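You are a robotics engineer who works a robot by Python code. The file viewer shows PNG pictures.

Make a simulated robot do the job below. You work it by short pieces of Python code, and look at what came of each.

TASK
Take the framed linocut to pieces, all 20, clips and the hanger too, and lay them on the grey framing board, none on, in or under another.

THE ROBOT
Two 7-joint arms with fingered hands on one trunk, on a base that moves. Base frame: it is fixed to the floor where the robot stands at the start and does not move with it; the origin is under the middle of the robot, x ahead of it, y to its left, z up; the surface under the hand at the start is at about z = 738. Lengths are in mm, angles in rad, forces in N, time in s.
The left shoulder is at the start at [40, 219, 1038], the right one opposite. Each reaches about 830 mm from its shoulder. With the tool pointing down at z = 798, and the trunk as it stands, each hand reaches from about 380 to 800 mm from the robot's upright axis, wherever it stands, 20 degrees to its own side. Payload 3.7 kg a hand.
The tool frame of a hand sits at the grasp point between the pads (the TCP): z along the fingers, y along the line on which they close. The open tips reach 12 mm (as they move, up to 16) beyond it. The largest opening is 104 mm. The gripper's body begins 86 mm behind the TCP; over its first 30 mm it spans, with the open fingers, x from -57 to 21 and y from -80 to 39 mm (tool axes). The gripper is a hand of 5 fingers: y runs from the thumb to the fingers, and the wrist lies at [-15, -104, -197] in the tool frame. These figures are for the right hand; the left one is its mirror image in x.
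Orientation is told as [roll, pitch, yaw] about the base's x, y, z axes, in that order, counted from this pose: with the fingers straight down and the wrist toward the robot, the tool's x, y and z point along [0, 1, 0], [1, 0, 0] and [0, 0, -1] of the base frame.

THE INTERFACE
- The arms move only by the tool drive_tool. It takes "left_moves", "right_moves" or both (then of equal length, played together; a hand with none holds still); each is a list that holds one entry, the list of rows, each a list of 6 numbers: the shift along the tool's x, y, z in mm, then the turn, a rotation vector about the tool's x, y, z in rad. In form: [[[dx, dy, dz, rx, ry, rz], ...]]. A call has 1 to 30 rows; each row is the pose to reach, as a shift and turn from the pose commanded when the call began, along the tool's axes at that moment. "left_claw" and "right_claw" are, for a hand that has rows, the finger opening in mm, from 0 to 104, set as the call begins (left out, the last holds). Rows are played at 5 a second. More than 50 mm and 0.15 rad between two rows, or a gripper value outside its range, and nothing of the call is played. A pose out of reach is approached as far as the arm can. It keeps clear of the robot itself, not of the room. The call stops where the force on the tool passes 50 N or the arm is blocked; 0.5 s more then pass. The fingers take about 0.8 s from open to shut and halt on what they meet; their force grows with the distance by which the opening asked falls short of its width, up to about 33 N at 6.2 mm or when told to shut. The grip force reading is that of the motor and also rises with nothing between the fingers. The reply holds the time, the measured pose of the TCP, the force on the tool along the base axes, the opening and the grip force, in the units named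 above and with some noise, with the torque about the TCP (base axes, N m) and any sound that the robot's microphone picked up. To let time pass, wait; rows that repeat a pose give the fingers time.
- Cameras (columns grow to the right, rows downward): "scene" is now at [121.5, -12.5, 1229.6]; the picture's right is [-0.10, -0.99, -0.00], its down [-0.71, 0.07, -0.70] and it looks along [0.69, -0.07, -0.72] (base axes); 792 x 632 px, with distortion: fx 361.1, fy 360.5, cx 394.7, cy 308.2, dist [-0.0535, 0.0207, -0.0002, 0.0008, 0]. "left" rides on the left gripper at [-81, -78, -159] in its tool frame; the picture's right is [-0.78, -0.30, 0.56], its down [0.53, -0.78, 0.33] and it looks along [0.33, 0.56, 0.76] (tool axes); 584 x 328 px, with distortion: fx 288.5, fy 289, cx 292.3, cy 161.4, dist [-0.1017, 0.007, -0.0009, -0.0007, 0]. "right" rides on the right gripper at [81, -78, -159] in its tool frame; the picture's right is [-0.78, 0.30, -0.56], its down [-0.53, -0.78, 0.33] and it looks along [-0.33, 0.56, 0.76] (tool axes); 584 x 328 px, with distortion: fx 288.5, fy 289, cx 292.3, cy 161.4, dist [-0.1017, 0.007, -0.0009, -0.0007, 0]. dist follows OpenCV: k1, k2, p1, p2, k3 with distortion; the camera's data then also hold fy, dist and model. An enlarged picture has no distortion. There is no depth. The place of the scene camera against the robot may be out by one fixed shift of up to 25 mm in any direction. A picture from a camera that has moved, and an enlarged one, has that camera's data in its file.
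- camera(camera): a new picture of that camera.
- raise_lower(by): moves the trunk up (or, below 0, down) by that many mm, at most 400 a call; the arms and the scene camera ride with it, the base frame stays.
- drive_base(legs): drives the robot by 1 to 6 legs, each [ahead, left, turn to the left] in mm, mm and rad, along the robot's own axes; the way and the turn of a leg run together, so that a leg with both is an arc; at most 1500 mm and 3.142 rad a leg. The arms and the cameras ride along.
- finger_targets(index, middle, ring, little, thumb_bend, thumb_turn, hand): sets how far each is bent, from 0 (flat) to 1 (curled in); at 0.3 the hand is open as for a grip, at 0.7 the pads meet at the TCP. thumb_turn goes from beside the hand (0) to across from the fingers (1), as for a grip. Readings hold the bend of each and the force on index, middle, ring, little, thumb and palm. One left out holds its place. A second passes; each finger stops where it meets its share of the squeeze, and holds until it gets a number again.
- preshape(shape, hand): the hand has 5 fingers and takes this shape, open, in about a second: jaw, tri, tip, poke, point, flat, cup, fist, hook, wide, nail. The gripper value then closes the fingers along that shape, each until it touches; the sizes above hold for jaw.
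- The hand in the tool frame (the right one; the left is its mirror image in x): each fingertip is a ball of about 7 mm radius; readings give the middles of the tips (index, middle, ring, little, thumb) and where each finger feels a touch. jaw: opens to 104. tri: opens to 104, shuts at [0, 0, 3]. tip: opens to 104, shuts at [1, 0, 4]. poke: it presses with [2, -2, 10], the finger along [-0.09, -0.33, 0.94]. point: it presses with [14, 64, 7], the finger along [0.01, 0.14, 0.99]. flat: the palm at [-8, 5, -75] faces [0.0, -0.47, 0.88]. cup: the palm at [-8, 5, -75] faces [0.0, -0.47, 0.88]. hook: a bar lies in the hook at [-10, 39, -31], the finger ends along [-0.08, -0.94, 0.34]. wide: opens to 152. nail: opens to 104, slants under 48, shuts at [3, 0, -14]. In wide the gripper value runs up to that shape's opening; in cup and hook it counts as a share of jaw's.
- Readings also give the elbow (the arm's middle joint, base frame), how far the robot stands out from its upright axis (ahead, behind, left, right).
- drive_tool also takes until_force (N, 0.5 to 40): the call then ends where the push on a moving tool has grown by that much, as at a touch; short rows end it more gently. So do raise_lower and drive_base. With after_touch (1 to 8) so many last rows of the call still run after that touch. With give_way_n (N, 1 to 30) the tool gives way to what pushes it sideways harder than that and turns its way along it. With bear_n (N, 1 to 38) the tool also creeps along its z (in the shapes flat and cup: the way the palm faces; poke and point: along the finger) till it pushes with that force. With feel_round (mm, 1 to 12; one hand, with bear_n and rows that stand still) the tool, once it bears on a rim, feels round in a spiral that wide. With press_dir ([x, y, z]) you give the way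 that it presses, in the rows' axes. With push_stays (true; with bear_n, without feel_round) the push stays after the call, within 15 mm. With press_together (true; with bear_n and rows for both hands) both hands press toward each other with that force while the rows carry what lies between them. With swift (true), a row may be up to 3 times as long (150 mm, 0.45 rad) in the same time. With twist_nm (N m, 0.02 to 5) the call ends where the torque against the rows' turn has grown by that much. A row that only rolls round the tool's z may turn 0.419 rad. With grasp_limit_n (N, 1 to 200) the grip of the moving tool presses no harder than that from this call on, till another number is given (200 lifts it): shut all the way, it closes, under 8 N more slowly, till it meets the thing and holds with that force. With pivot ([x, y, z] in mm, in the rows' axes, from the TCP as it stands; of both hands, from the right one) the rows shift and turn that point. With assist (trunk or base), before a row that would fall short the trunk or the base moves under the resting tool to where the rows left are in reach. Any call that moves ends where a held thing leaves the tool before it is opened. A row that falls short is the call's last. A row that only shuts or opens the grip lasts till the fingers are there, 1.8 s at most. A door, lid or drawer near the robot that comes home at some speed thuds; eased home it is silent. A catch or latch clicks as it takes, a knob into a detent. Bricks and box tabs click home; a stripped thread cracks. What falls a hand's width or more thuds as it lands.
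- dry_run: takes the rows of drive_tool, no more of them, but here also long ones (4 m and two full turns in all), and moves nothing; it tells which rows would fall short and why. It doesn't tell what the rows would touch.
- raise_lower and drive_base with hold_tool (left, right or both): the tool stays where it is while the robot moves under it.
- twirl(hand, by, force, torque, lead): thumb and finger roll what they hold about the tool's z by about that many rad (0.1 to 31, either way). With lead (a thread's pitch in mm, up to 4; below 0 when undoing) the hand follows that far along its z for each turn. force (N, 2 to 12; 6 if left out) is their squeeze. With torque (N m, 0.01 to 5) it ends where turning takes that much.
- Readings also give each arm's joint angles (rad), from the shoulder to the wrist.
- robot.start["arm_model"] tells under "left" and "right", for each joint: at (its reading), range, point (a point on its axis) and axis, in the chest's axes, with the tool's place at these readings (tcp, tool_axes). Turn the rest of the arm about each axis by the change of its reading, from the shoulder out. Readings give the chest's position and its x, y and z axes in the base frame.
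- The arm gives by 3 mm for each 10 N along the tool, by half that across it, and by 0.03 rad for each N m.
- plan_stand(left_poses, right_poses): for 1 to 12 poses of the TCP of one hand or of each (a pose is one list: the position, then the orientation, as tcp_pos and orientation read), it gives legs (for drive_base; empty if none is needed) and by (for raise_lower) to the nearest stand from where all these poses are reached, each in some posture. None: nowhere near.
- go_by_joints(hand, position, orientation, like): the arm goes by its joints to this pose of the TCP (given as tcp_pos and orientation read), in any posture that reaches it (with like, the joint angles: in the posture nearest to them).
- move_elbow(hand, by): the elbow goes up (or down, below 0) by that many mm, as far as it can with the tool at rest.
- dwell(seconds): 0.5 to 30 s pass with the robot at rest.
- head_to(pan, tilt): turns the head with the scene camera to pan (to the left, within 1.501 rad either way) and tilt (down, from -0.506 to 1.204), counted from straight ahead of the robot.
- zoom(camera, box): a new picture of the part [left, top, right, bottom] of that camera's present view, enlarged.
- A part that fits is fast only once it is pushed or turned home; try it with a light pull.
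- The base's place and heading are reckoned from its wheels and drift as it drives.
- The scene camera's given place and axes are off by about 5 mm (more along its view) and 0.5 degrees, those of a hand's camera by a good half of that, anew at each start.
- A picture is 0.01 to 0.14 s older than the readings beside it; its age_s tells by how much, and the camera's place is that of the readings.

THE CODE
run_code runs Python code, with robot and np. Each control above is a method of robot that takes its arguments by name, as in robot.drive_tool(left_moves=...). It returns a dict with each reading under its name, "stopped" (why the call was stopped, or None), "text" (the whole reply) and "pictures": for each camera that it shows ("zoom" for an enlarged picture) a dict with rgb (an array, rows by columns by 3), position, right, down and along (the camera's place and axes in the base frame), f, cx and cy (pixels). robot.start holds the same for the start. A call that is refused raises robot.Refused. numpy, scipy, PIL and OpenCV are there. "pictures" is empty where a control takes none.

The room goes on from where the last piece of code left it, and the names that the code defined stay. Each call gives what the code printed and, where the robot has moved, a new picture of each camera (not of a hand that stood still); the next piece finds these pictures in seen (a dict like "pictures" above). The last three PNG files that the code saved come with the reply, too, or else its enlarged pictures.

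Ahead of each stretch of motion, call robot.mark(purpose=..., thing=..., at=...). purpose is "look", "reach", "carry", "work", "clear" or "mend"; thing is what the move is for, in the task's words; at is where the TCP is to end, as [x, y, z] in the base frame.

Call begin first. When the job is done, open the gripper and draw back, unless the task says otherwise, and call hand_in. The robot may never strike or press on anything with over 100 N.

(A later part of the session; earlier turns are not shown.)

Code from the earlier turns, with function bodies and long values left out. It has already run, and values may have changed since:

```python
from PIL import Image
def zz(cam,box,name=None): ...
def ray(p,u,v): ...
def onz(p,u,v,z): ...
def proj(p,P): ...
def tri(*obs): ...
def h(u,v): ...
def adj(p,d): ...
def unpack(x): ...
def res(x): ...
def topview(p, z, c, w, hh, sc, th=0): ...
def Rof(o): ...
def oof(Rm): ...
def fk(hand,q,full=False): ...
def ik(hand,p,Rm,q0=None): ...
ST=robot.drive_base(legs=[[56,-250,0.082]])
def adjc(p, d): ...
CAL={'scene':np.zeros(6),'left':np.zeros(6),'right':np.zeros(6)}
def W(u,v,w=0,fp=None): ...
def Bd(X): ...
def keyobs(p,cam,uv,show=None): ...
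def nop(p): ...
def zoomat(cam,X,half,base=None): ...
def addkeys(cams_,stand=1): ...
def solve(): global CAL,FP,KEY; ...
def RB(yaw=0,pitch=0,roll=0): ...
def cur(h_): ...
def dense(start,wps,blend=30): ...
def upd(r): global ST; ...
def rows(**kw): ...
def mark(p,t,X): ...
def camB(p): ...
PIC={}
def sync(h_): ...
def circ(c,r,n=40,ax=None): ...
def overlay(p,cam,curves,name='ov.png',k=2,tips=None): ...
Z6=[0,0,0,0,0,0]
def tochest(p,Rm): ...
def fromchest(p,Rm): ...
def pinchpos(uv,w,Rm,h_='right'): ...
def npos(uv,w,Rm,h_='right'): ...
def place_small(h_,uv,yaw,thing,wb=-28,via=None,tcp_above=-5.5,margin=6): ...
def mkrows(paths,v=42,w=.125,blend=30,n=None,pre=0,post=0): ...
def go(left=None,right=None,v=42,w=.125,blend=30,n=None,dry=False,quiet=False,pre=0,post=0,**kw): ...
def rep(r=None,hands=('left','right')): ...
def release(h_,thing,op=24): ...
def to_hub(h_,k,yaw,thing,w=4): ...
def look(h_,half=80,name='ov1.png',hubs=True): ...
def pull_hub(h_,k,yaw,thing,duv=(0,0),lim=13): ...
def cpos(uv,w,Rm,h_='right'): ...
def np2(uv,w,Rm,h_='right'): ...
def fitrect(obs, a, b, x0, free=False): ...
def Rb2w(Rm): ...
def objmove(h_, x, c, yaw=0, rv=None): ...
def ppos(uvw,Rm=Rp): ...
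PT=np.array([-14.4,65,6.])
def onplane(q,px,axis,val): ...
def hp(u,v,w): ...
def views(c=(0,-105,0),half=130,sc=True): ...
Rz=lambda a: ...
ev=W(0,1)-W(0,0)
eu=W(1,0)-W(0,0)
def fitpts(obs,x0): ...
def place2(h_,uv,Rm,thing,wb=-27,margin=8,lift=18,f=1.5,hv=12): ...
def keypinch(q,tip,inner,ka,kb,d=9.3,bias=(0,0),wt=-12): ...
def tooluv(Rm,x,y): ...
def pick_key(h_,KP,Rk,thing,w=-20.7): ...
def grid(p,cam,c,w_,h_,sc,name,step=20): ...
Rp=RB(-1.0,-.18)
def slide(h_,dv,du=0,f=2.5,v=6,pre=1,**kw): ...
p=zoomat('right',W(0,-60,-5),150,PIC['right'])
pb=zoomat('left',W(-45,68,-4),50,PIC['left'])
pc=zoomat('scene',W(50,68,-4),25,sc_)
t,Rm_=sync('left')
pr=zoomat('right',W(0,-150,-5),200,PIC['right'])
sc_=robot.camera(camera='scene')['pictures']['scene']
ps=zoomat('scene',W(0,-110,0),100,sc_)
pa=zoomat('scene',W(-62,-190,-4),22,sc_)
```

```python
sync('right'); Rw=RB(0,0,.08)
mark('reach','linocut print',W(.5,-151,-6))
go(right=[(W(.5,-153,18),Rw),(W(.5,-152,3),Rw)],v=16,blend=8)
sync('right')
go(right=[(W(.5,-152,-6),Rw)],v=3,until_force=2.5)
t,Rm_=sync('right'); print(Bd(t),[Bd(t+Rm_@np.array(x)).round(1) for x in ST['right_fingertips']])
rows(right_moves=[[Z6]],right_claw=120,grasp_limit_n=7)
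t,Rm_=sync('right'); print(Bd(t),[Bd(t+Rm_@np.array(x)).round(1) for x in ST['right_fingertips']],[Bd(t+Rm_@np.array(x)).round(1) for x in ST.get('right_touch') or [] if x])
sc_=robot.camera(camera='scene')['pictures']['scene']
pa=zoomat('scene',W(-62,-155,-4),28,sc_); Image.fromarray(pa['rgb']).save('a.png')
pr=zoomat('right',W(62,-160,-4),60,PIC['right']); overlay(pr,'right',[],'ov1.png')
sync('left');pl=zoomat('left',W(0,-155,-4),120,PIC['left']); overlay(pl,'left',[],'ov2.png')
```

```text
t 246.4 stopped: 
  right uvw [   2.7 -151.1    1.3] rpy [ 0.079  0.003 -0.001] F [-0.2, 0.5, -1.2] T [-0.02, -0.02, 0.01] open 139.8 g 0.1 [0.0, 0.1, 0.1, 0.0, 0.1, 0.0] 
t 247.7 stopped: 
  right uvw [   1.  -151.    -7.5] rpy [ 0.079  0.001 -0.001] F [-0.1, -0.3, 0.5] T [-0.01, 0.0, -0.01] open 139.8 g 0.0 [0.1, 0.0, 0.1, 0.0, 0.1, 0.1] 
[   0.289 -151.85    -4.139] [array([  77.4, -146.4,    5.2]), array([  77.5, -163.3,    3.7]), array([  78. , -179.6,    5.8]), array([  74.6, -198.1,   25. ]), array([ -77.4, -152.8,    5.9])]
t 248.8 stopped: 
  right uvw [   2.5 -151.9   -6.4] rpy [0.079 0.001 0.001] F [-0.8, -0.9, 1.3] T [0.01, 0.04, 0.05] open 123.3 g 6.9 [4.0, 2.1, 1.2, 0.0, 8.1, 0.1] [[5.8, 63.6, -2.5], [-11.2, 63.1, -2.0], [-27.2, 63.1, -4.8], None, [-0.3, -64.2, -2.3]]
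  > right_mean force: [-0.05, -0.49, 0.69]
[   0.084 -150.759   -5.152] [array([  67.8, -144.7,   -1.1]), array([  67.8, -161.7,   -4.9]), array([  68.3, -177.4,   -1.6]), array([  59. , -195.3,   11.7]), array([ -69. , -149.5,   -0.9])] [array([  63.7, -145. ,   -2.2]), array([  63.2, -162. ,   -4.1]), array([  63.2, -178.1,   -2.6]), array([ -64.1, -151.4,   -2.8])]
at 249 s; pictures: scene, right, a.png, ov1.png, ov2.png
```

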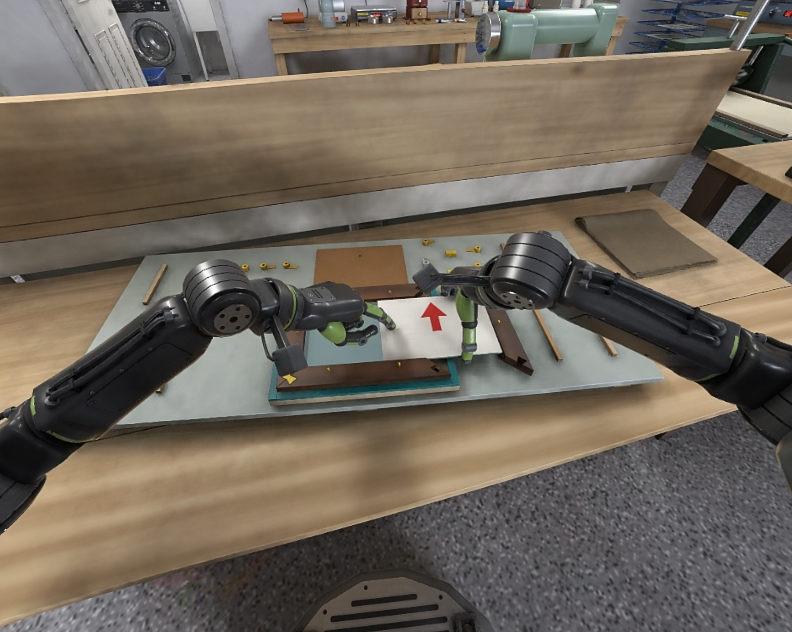

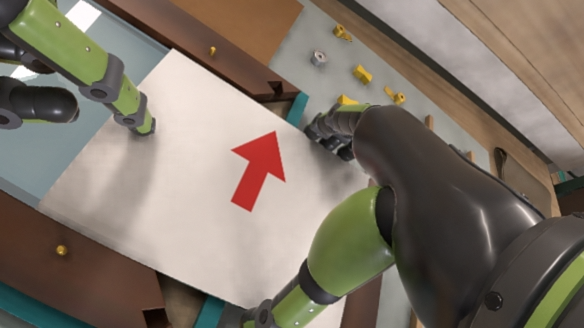

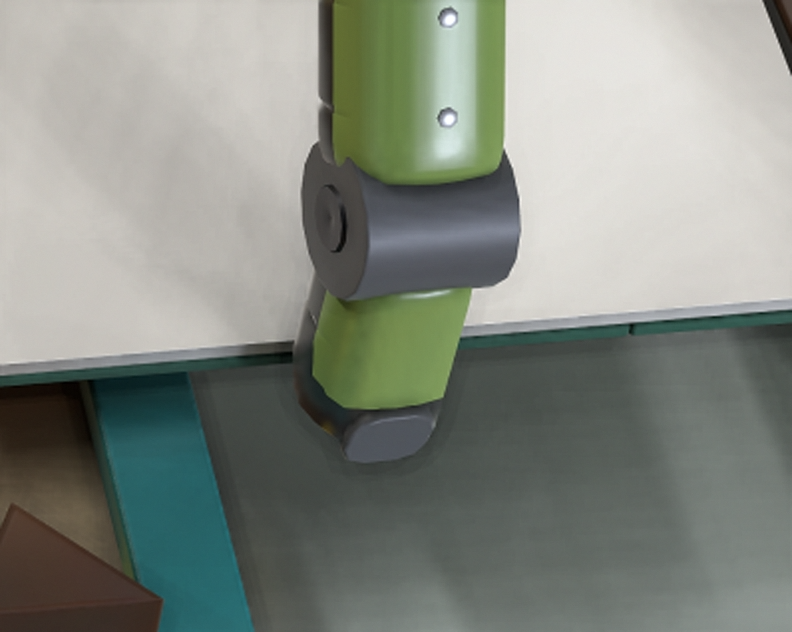

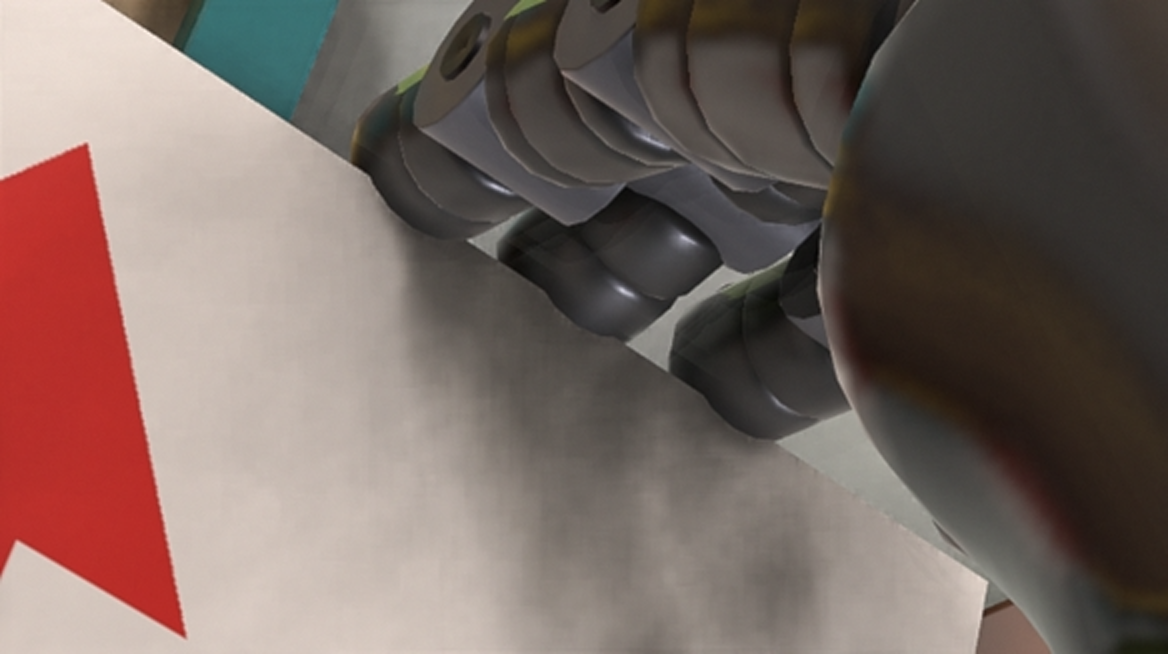

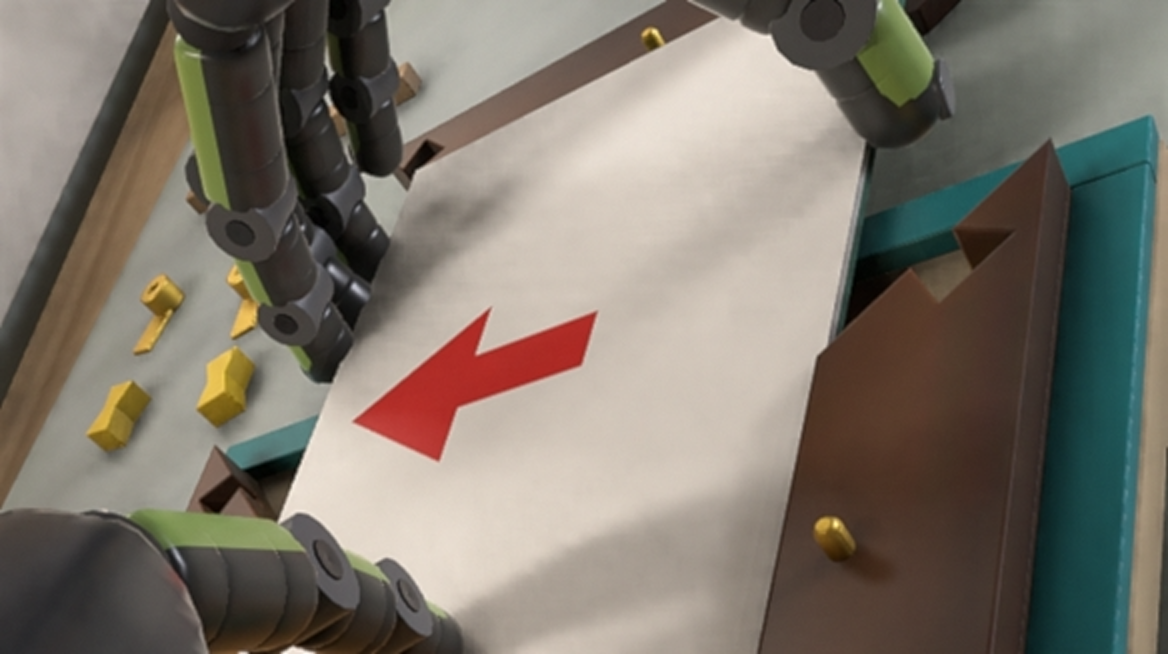

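```python
tl,_=sync('left'); tr,Rm_=sync('right'); GP=(tr.copy(),Rm_.copy())
mark('clear','linocut print',ppos((0,5,18),Rp))
go(left=[(tl+[0,0,16],None),(ppos((0,5,18),Rp),Rp)],v=20,blend=10)
sync('right')
mark('carry','linocut print',W(168,-381,-19))
go(right=[(tr+[0,0,20],None)],v=4,until_force=5)
t,Rm_=sync('right')
sc_=robot.camera(camera='scene')['pictures']['scene']
pa=zoomat('scene',W(0,-110,0),90,sc_); Image.fromarray(pa['rgb']).save('a.png')
sync('left');pl=zoomat('left',W(0,-100,0),150,PIC['left']); overlay(pl,'left',[],'ov2.png')
```

```text
t 250.6 stopped: 
  left uvw [-20.7  70.5  11.2] rpy [ 0.005 -0.177 -1.002] F [-0.1, -0.5, 1.1] T [-0.01, -0.02, 0.04] open 0.0 g 0.0 [0.0, 0.1, 0.1, 0.0, 0.0, 0.0] 
t 251.7 stopped: stopped in row 3 (right hand): the held thing left the tool; the commanded pose is now the
  right uvw [   1.3 -150.6   -2.6] rpy [0.08  0.001 0.   ] F [-0.6, -0.2, 0.6] T [-0.03, 0.0, 0.04] open 121.1 g 0.1 [0.1, 0.1, 0.1, 0.0, 0.0, 0.0]
at 252 s; pictures: scene, right, left, a.png, ov2.png
```

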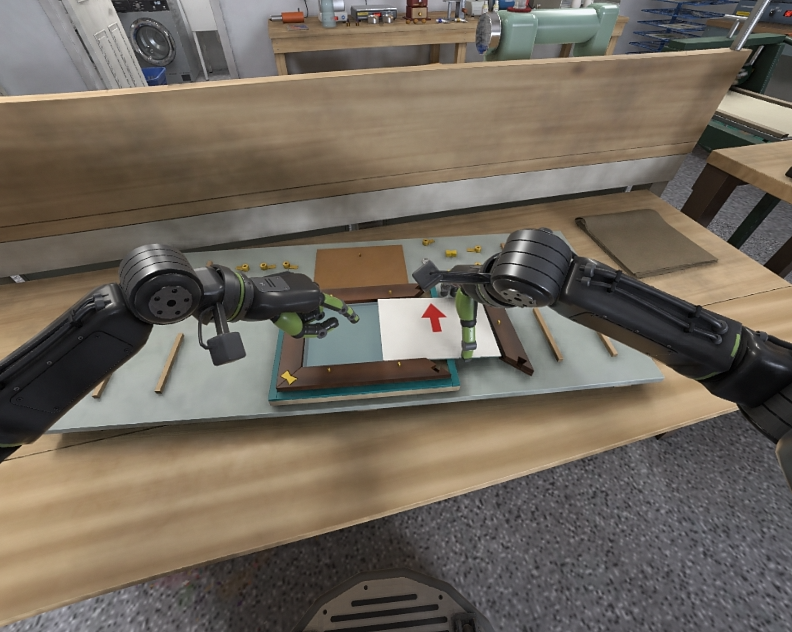

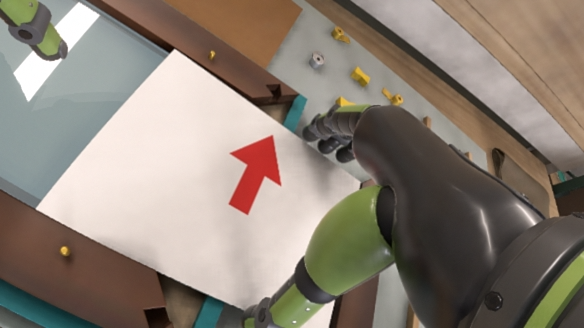

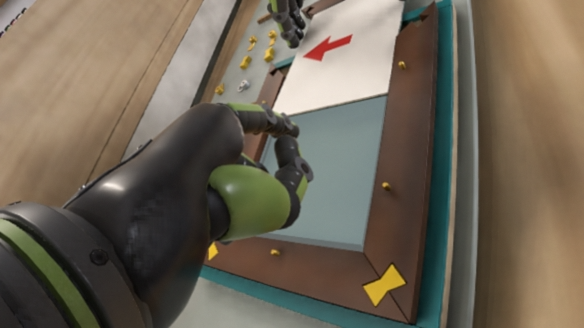

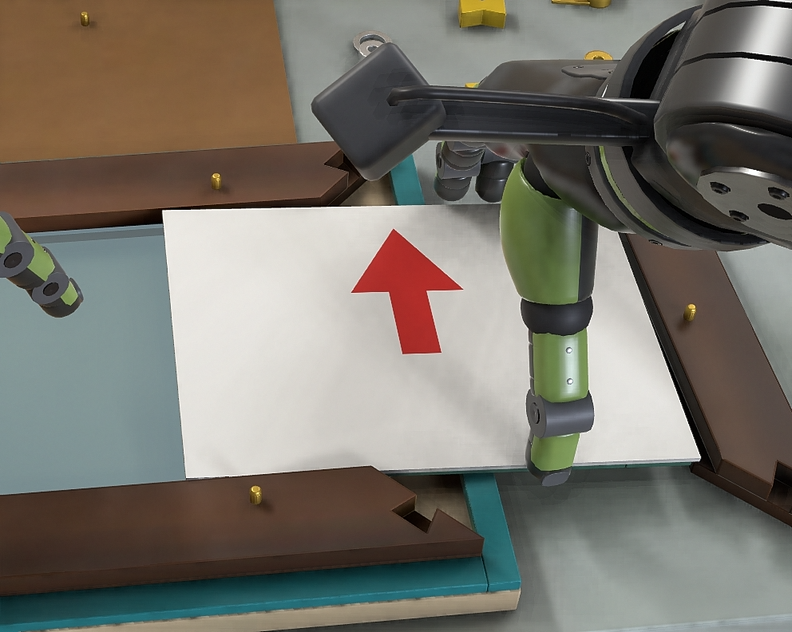

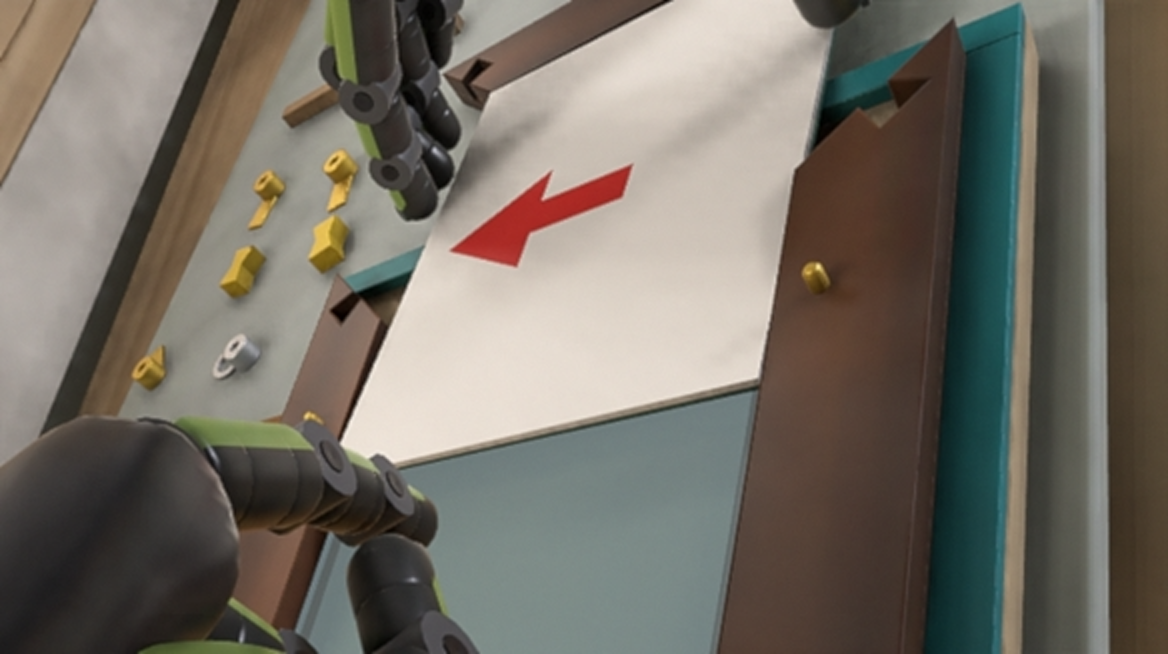

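```python
t,Rm_=sync('right'); sync('left')
pt=zoomat('right',t+Rm_@np.array([0,-66,-12]),60,PIC['right']); overlay(pt,'right',[],'ov1.png',tips='right')
pl2=zoomat('left',W(0,-150,15),110,PIC['left']); overlay(pl2,'left',[],'ov2.png',tips='right')
sc_=robot.camera(camera='scene')['pictures']['scene']
pa=zoomat('scene',W(-10,-130,0),80,sc_); overlay(pa,'scene',[],'a.png',k=1,tips='right')
print(ST['right_fingertips'],ST['right_bend'],Bd(t))
```

```text
[[6.3, 67.4, -1.5], [-10.8, 67.4, -0.6], [-27.2, 68.1, -3.6], [-42.6, 62.7, -23.3], [-0.9, -67.5, -2.8]] [0.26, 0.26, 0.25, 0.22, 0.02, 0.98] [  -0.822 -150.717   -0.593]
at 252 s; pictures: ov1.png, ov2.png, a.png
```

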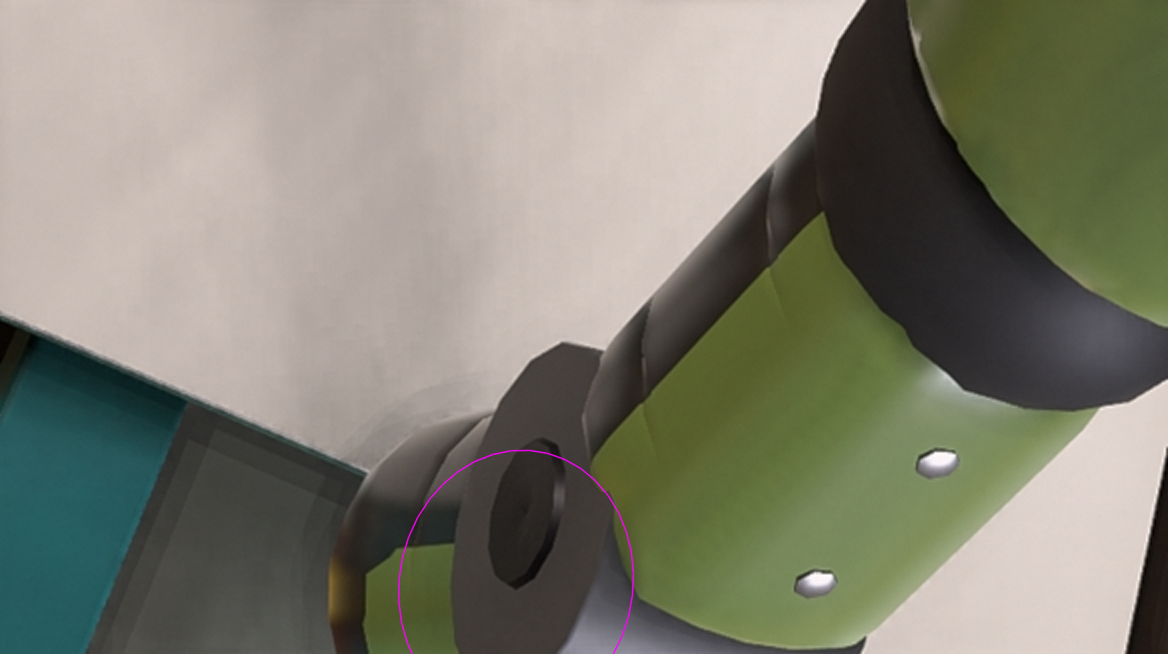

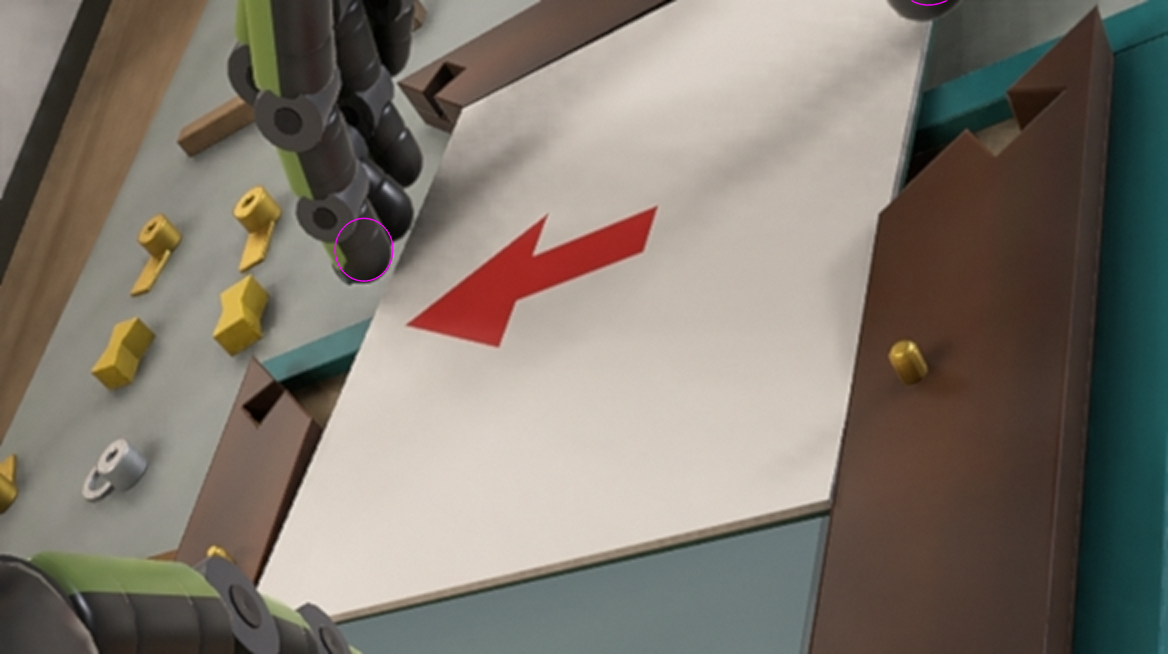

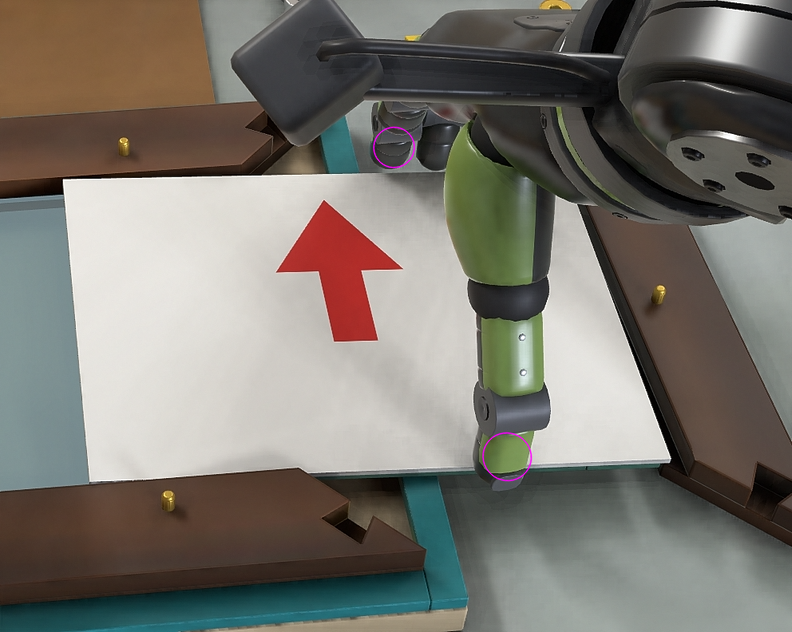

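```python
qs=adjc(pa,CAL['scene']); qr=adjc(pt,CAL['right']); ql=adjc(pl2,CAL['left']); qf=adjc(PIC['right'],CAL['right'])
X,e=tri((qs,484,409),(qr,*h(521,513))); print('thumb IP',Rm_.T@(X-t),e)
o,d=ray(ql,*h(325,217)); ot=Rm_.T@(o-t); dt=Rm_.T@d; print('index DIP',ot+dt*(14-ot[0])/dt[0])
o,d=ray(ql,*h(288,120)); dt=Rm_.T@d; print('index PIP',ot+dt*(16-ot[0])/dt[0])
o,d=ray(ql,*h(364,250)); dt=Rm_.T@d; print('index tip',ot+dt*(6.3-ot[0])/dt[0])
ob=[(qs,(1,1),(63,179)),(qs,(-1,-1),(669,459)),(ql,(1,-1),h(462,107)),(qf,(1,1),(173,49)),(qf,(-1,1),(35,208)),(qs,(-1,1),(90,482))]
PR,e=fitrect(ob,126.7,178,np.r_[0,-117,-5,.08,0,0.]); print(PR,e)
```

```text
thumb IP [ 10.717 -65.877 -23.306] [0.58, 0.58]
index DIP [ 14.     64.82  -16.314]
index PIP [ 16.     55.764 -39.995]
index tip [ 6.3   67.367 -1.325]
[  -1.984 -116.388   -4.103    0.066    0.001    0.001] [-1.2  0.3  0.5 -0.3  0.3  0.1  1.3 -0.3  0.1  0.7 -0.9  0.1]
at 252 s; pictures: none, as the robot has not moved
```

```python
Rw=RB(0,0,.116); sync('right')
mark('mend','linocut print',W(-.5,-152,-13.5))
rows(right_moves=[[Z6]],right_claw=138)
sync('right')
go(right=[(W(-.5,-152,-13),Rw)],v=4,until_force=2.5)
t,Rm_=sync('right'); print(Bd(t))
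rows(right_moves=[[Z6]],right_claw=121,grasp_limit_n=5)
def tipinfo(h_):
    t,Rm_=sync(h_); print('tcp',Bd(t).round(1),'tips',ST[h_+'_fingertips'],'touch',ST.get(h_+'_touch'))
tipinfo('right'); t,_=cur('right')
mark('carry','linocut print',W(168,-381,-19))
go(right=[(t+[0,0,14],None)],v=4)
tipinfo('right')
sc_=robot.camera(camera='scene')['pictures']['scene']
pa=zoomat('scene',W(-10,-120,0),80,sc_); Image.fromarray(pa['rgb']).save('a.png')
sync('left');pl=zoomat('left',W(0,-100,0),150,PIC['left']); overlay(pl,'left',[],'ov2.png')
```

```text
t 252.4 stopped: 
  right uvw [   1.4 -150.5   -2.3] rpy [0.08 0.   0.  ] F [0.4, -0.6, -0.6] T [0.01, 0.0, 0.01] open 137.9 g 0.1 [0.0, 0.0, 0.1, 0.1, 0.0, 0.1] 
  > right_mean force: [-0.11, -0.09, 0.04]
t 253.8 stopped: 
  right uvw [   0.2 -150.4  -15.3] rpy [ 0.115 -0.001  0.001] F [0.0, 0.3, -0.8] T [0.0, 0.03, -0.01] open 137.9 g 0.1 [0.0, 0.0, 0.0, 0.0, 0.0, 0.0] 
[  -0.028 -151.685  -12.616]
t 255.1 stopped: 
  right uvw [  -0.1 -150.6  -14.8] rpy [ 0.115 -0.001  0.002] F [-0.6, -1.1, 1.7] T [-0.02, -0.01, 0.07] open 122.4 g 4.9 [3.3, 1.1, 2.2, 0.0, 7.7, 0.0] [[6.3, 62.7, -6.3], [-10.9, 63.1, -3.3], [-27.8, 62.1, -5.2], None, [1.5, -64.2, -5.6]]
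  > right_mean force: [0.07, -0.01, 0.46]
tcp [  -0.3 -152.   -12.1] tips [[5.8, 68.6, -3.2], [-10.4, 67.5, -0.9], [-28.0, 68.5, -4.0], [-43.0, 59.2, -19.7], [1.5, -70.2, -3.8]] touch [[6.3, 62.7, -6.3], [-10.9, 63.1, -3.3], [-27.8, 62.1, -5.2], None, [1.5, -64.2, -5.6]]
t 256.2 stopped: 
  right uvw [  -0.4 -151.8   -0.8] rpy [ 0.115 -0.001  0.001] F [0.0, 1.1, -0.4] T [0.03, -0.02, -0.01] open 123.0 g 4.7 [3.0, 0.9, 2.5, 0.0, 6.2, 0.1] [[5.9, 62.6, -2.5], [-11.1, 62.6, -3.3], [-27.1, 63.5, -7.3], None, [-0.7, -64.2, -4.6]]
tcp [   0.3 -150.2    0.3] tips [[5.3, 67.8, -2.9], [-10.4, 67.5, -0.9], [-27.1, 67.6, -4.4], [-43.0, 59.2, -19.7], [-1.1, -69.3, -5.1]] touch [[5.9, 62.6, -2.5], [-11.1, 62.6, -3.3], [-27.1, 63.5, -7.3], None, [-0.7, -64.2, -4.6]]
at 256 s; pictures: scene, a.png, ov2.png
```

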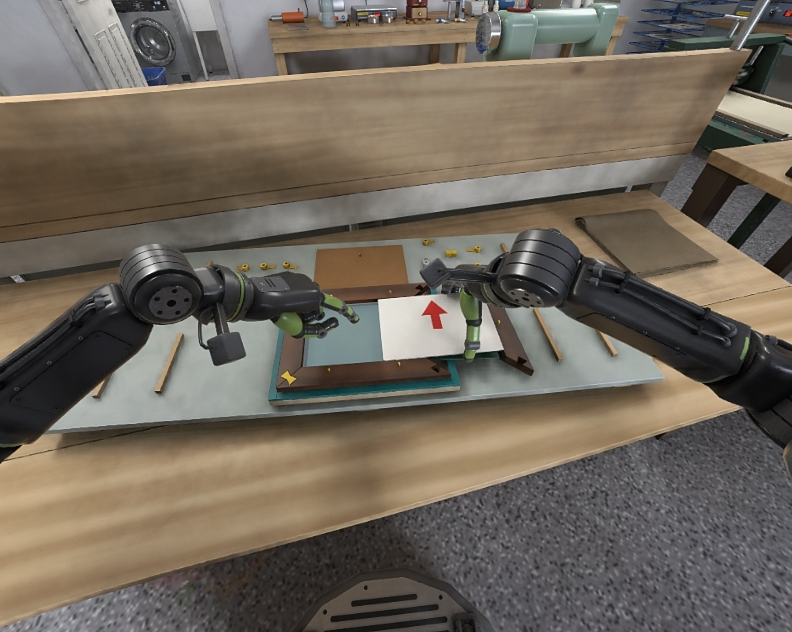

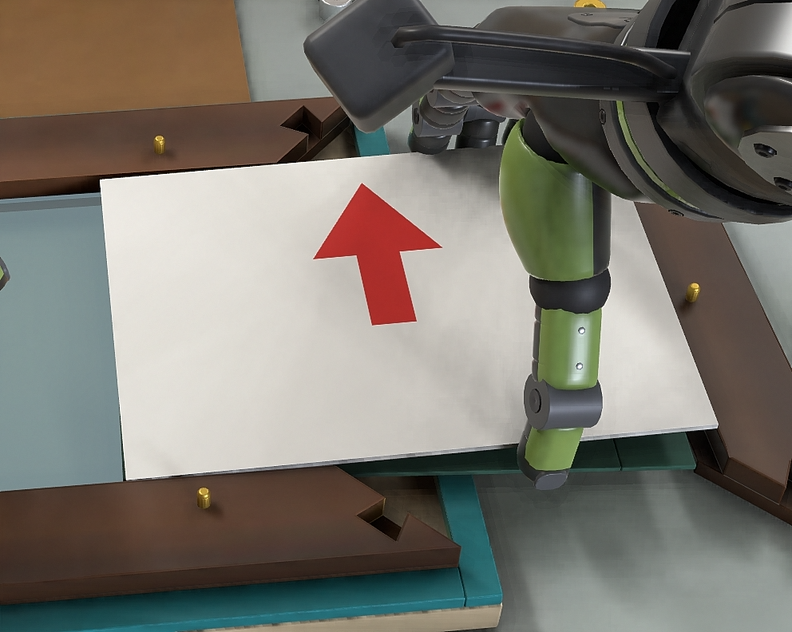

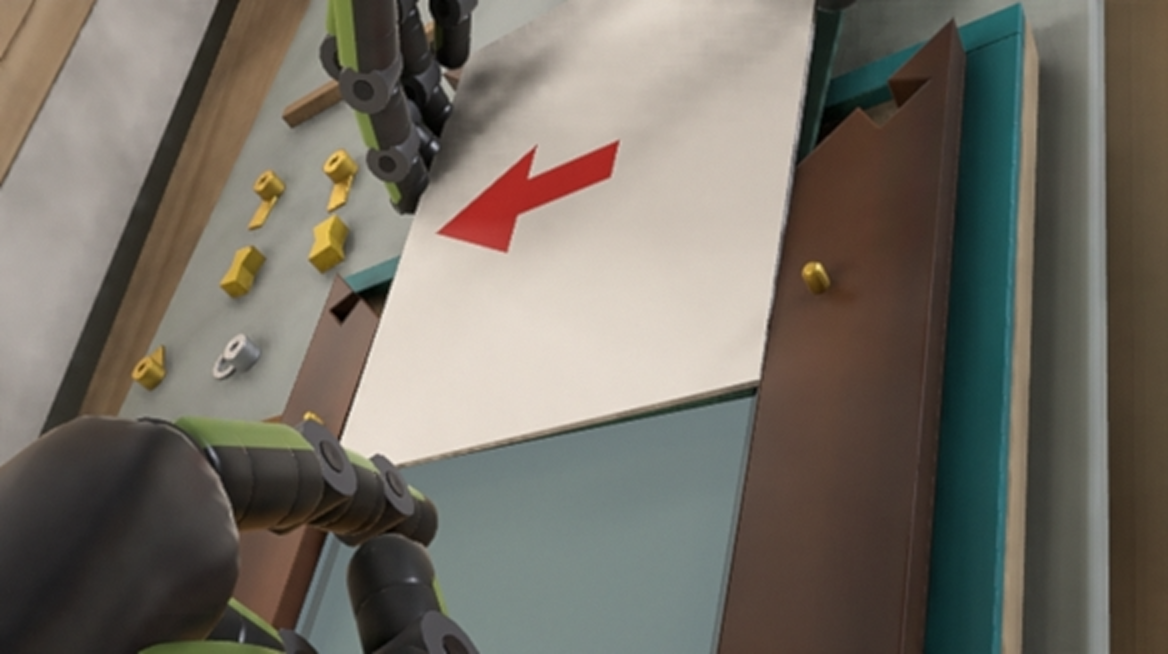

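```python
t,Rm_=sync('right'); Image.fromarray(PIC['right']['rgb']).resize((1168,656)).save('ov1.png')
sc_=robot.camera(camera='scene')['pictures']['scene']
pb=zoomat('scene',W(62,-35,0),18,sc_); Image.fromarray(pb['rgb']).save('a.png')
pc=zoomat('left',W(-62,-32,0),30,PIC['left']); overlay(pc,'left',[],'ov2.png')
qs=adjc(pa,CAL['scene']); ql=adjc(pl,CAL['left'])
ob=[(qs,(1,1),(100,180)),(qs,(-1,-1),(717,427)),(qs,(-1,1),(126,480)),(ql,(-1,1),h(760,379))]
print(fitrect(ob,126.7,178,np.r_[0,-117,0,0,0,0.]))
```

```text
(array([  -1.468, -117.644,    1.56 ,   -0.008,    0.016,    0.   ]), array([-0.3,  0. ,  0.4,  0.1,  0.1, -0.7,  0.4,  0.4]))
at 256 s; pictures: ov1.png, a.png, ov2.png
```

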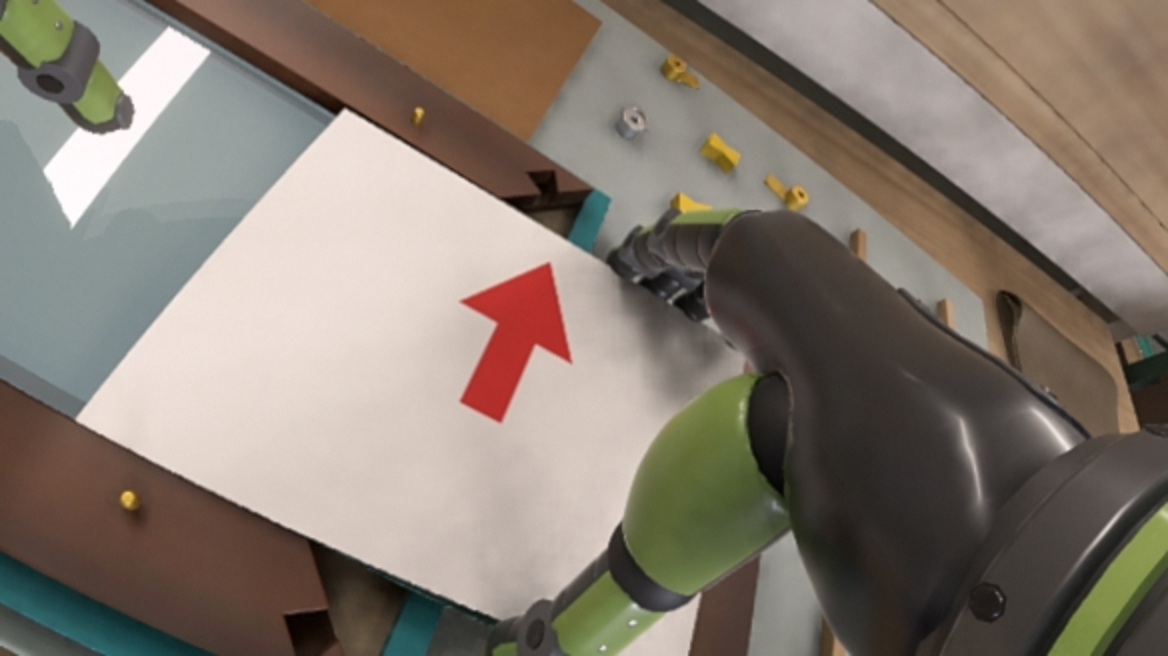

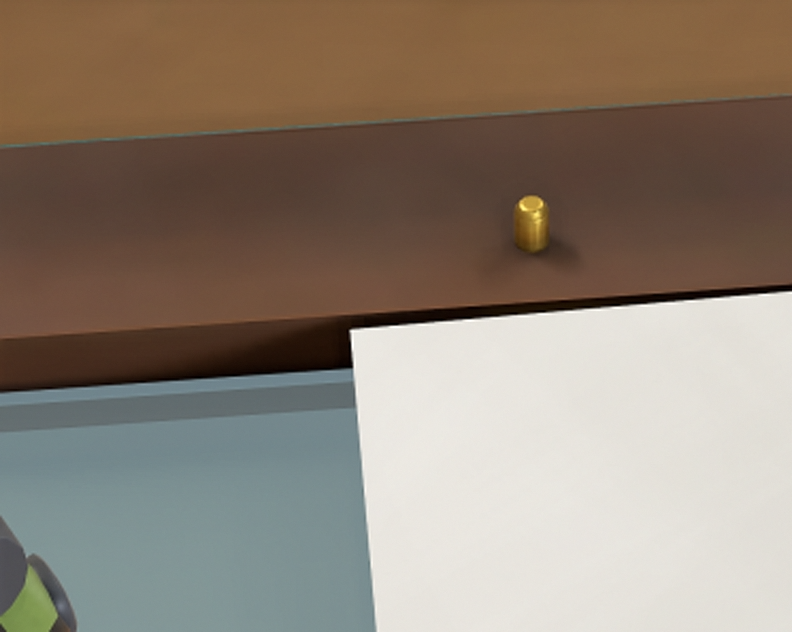

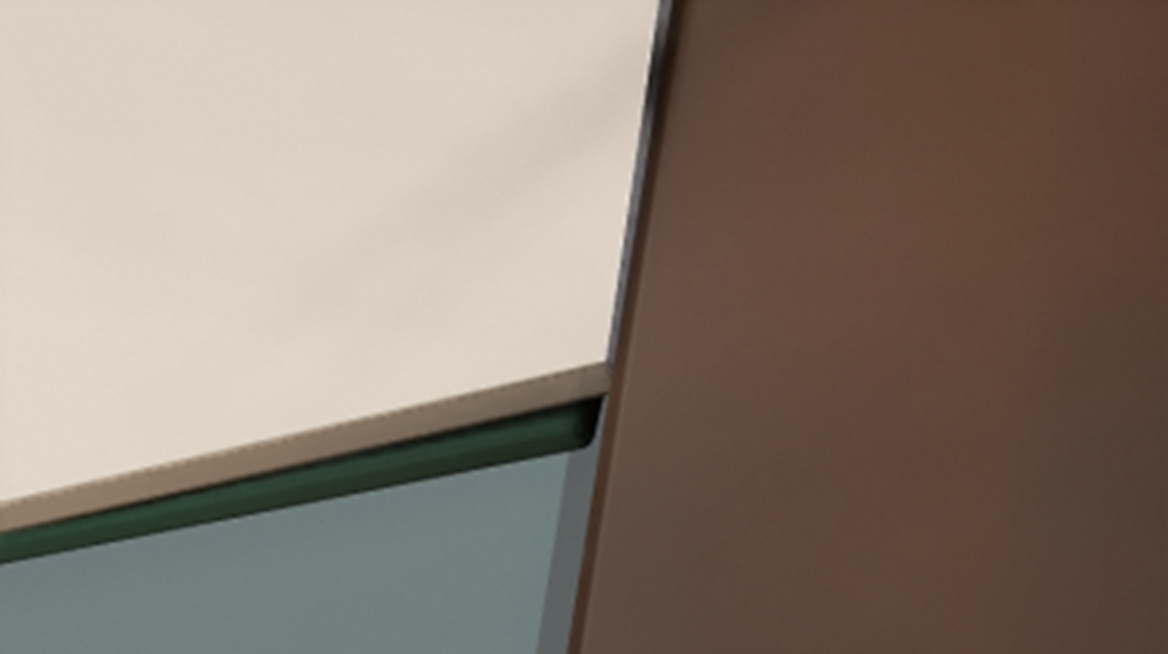

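```python
t,Rm_=sync('right')
go(right=[(t+[0,0,9]+.5*eu,Rz(-.012)@Rm_)],v=3,right_claw=120,grasp_limit_n=7)
tipinfo('right')
sc_=robot.camera(camera='scene')['pictures']['scene']
pa=zoomat('scene',W(-10,-120,0),80,sc_); Image.fromarray(pa['rgb']).save('a.png')
sync('left');pl=zoomat('left',W(0,-100,0),150,PIC['left']); overlay(pl,'left',[],'ov2.png')
```

```text
t 257.6 stopped: 
  right uvw [   2.3 -152.3    8.3] rpy [ 0.117  0.003 -0.017] F [-0.7, 0.3, -0.5] T [-0.02, -0.01, 0.01] open 122.8 g 7.0 [3.9, 1.5, 2.4, 0.0, 7.6, 0.0] [[5.9, 62.4, -3.0], [-12.0, 63.1, -3.5], [-26.7, 63.4, -8.3], None, [-1.6, -63.5, -4.4]]
tcp [   1.6 -152.2   10.8] tips [[7.0, 67.6, -3.1], [-10.4, 67.5, -0.9], [-26.5, 68.1, -4.5], [-43.0, 59.2, -19.7], [-1.7, -69.2, -4.6]] touch [[5.9, 62.4, -3.0], [-12.0, 63.1, -3.5], [-26.7, 63.4, -8.3], None, [-1.6, -63.5, -4.4]]
at 258 s; pictures: scene, right, a.png, ov2.png
```

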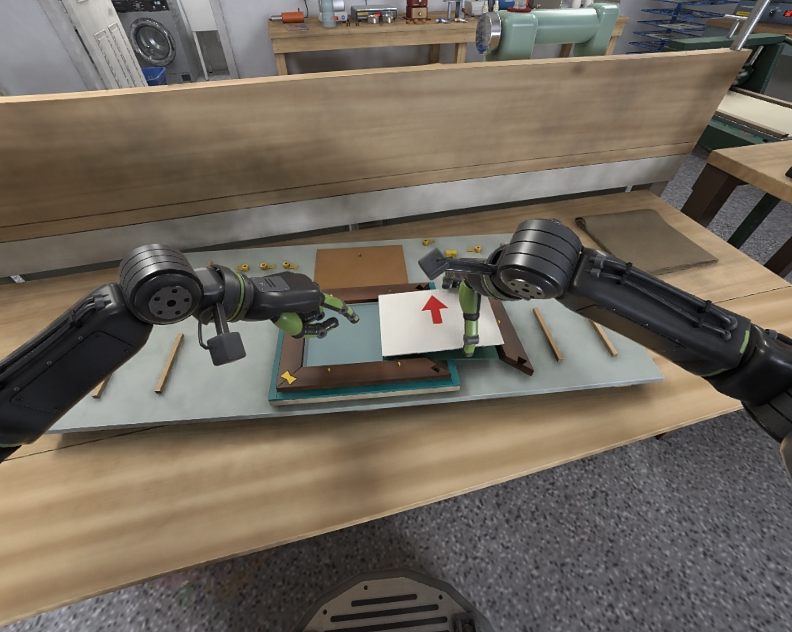

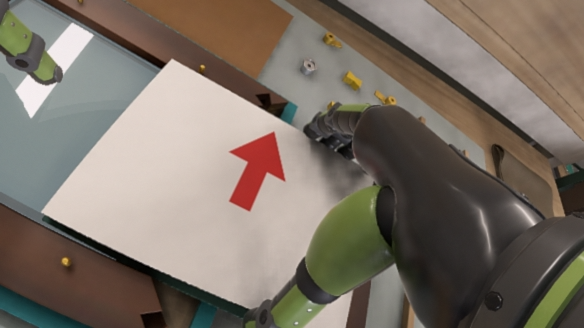

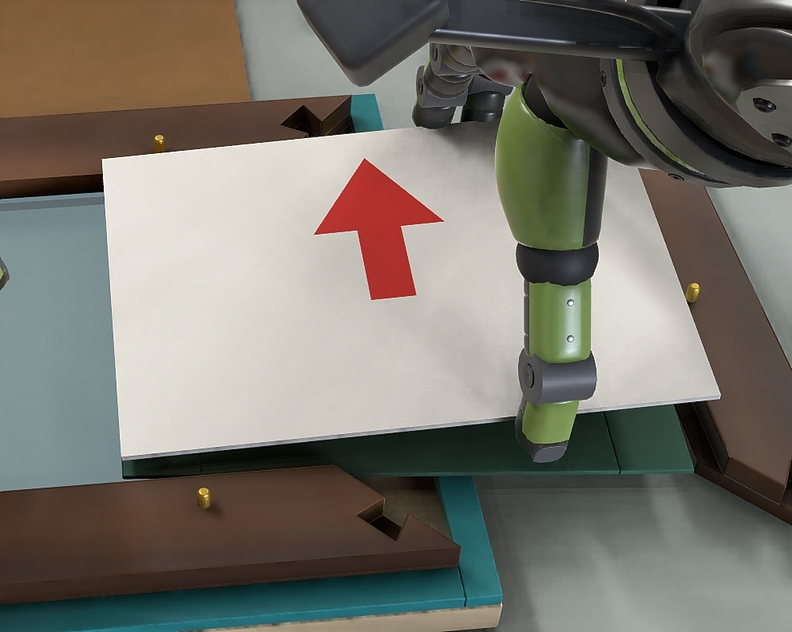

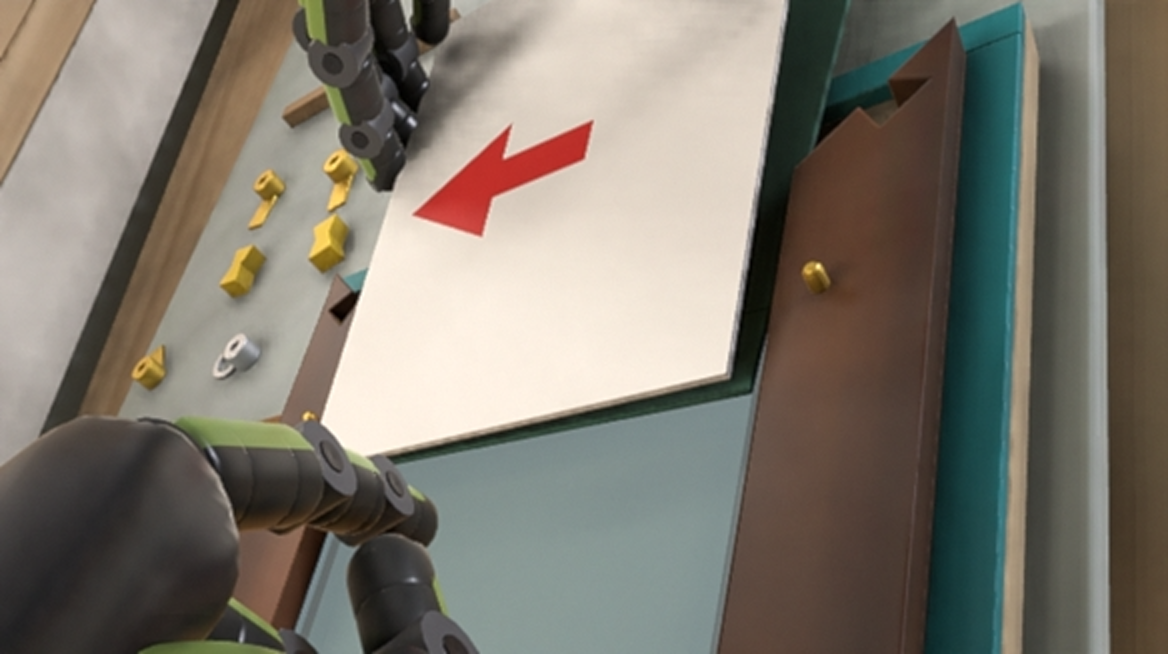

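```python
t,Rm_=sync('right'); Rw=RB(0,0,.12)
mark('carry','linocut print',W(-20,-381,-17.5))
go(right=[(W(-8,-250,14),Rw),(W(-20,-381,12),Rw),(W(-20,-381,-9),Rw)],v=26,blend=20)
tipinfo('right')
go(right=[(W(-20,-381,-22),Rw)],v=2.5,until_force=1.5)
tipinfo('right')
sc_=robot.camera(camera='scene')['pictures']['scene']
pa=zoomat('scene',W(-20,-340,-15),90,sc_); Image.fromarray(pa['rgb']).save('a.png')
pb=zoomat('scene',W(-10,-120,0),80,sc_); Image.fromarray(pb['rgb']).save('b.png')
```

```text
t 260.1 stopped: stopped in row 11 (right hand): the held thing left the tool; the commanded pose is now th
  right uvw [ -18.1 -338.7    9.6] rpy [ 0.122 -0.007 -0.007] F [0.3, -0.4, 0.4] T [0.01, 0.03, 0.0] open 118.6 g 0.0 [0.0, 0.0, 0.0, 0.0, 0.1, 0.0] 
tcp [ -17.6 -339.6   11.7] tips [[5.6, 65.9, -1.9], [-10.7, 67.4, -1.0], [-26.9, 67.3, -4.1], [-41.6, 62.3, -22.6], [-0.1, -67.5, -1.8]] touch [[5.9, 62.4, -3.0], [-12.0, 63.1, -3.5], [-26.7, 63.4, -8.3], None, [-1.6, -63.5, -4.4]]
t 264.8 stopped: stopped in row 21 (right hand): the force on the tool changed by as much as was asked; the
  right uvw [ -20.  -376.3  -20.5] rpy [ 0.121 -0.008  0.005] F [-0.2, 0.6, 0.9] T [0.01, -0.09, 0.03] open 118.7 g 0.1 [0.0, 1.3, 0.0, 0.0, 0.0, 0.0] [None, [-15.2, 69.3, 6.6], None, None, None]
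tcp [ -20.7 -377.   -18. ] tips [[5.6, 65.9, -1.9], [-10.7, 67.4, -1.0], [-26.9, 67.3, -4.1], [-41.6, 62.3, -22.6], [-0.1, -67.5, -1.8]] touch [None, [-15.2, 69.3, 6.6], None, None, None]
at 265 s; pictures: scene, right, a.png, b.png
```

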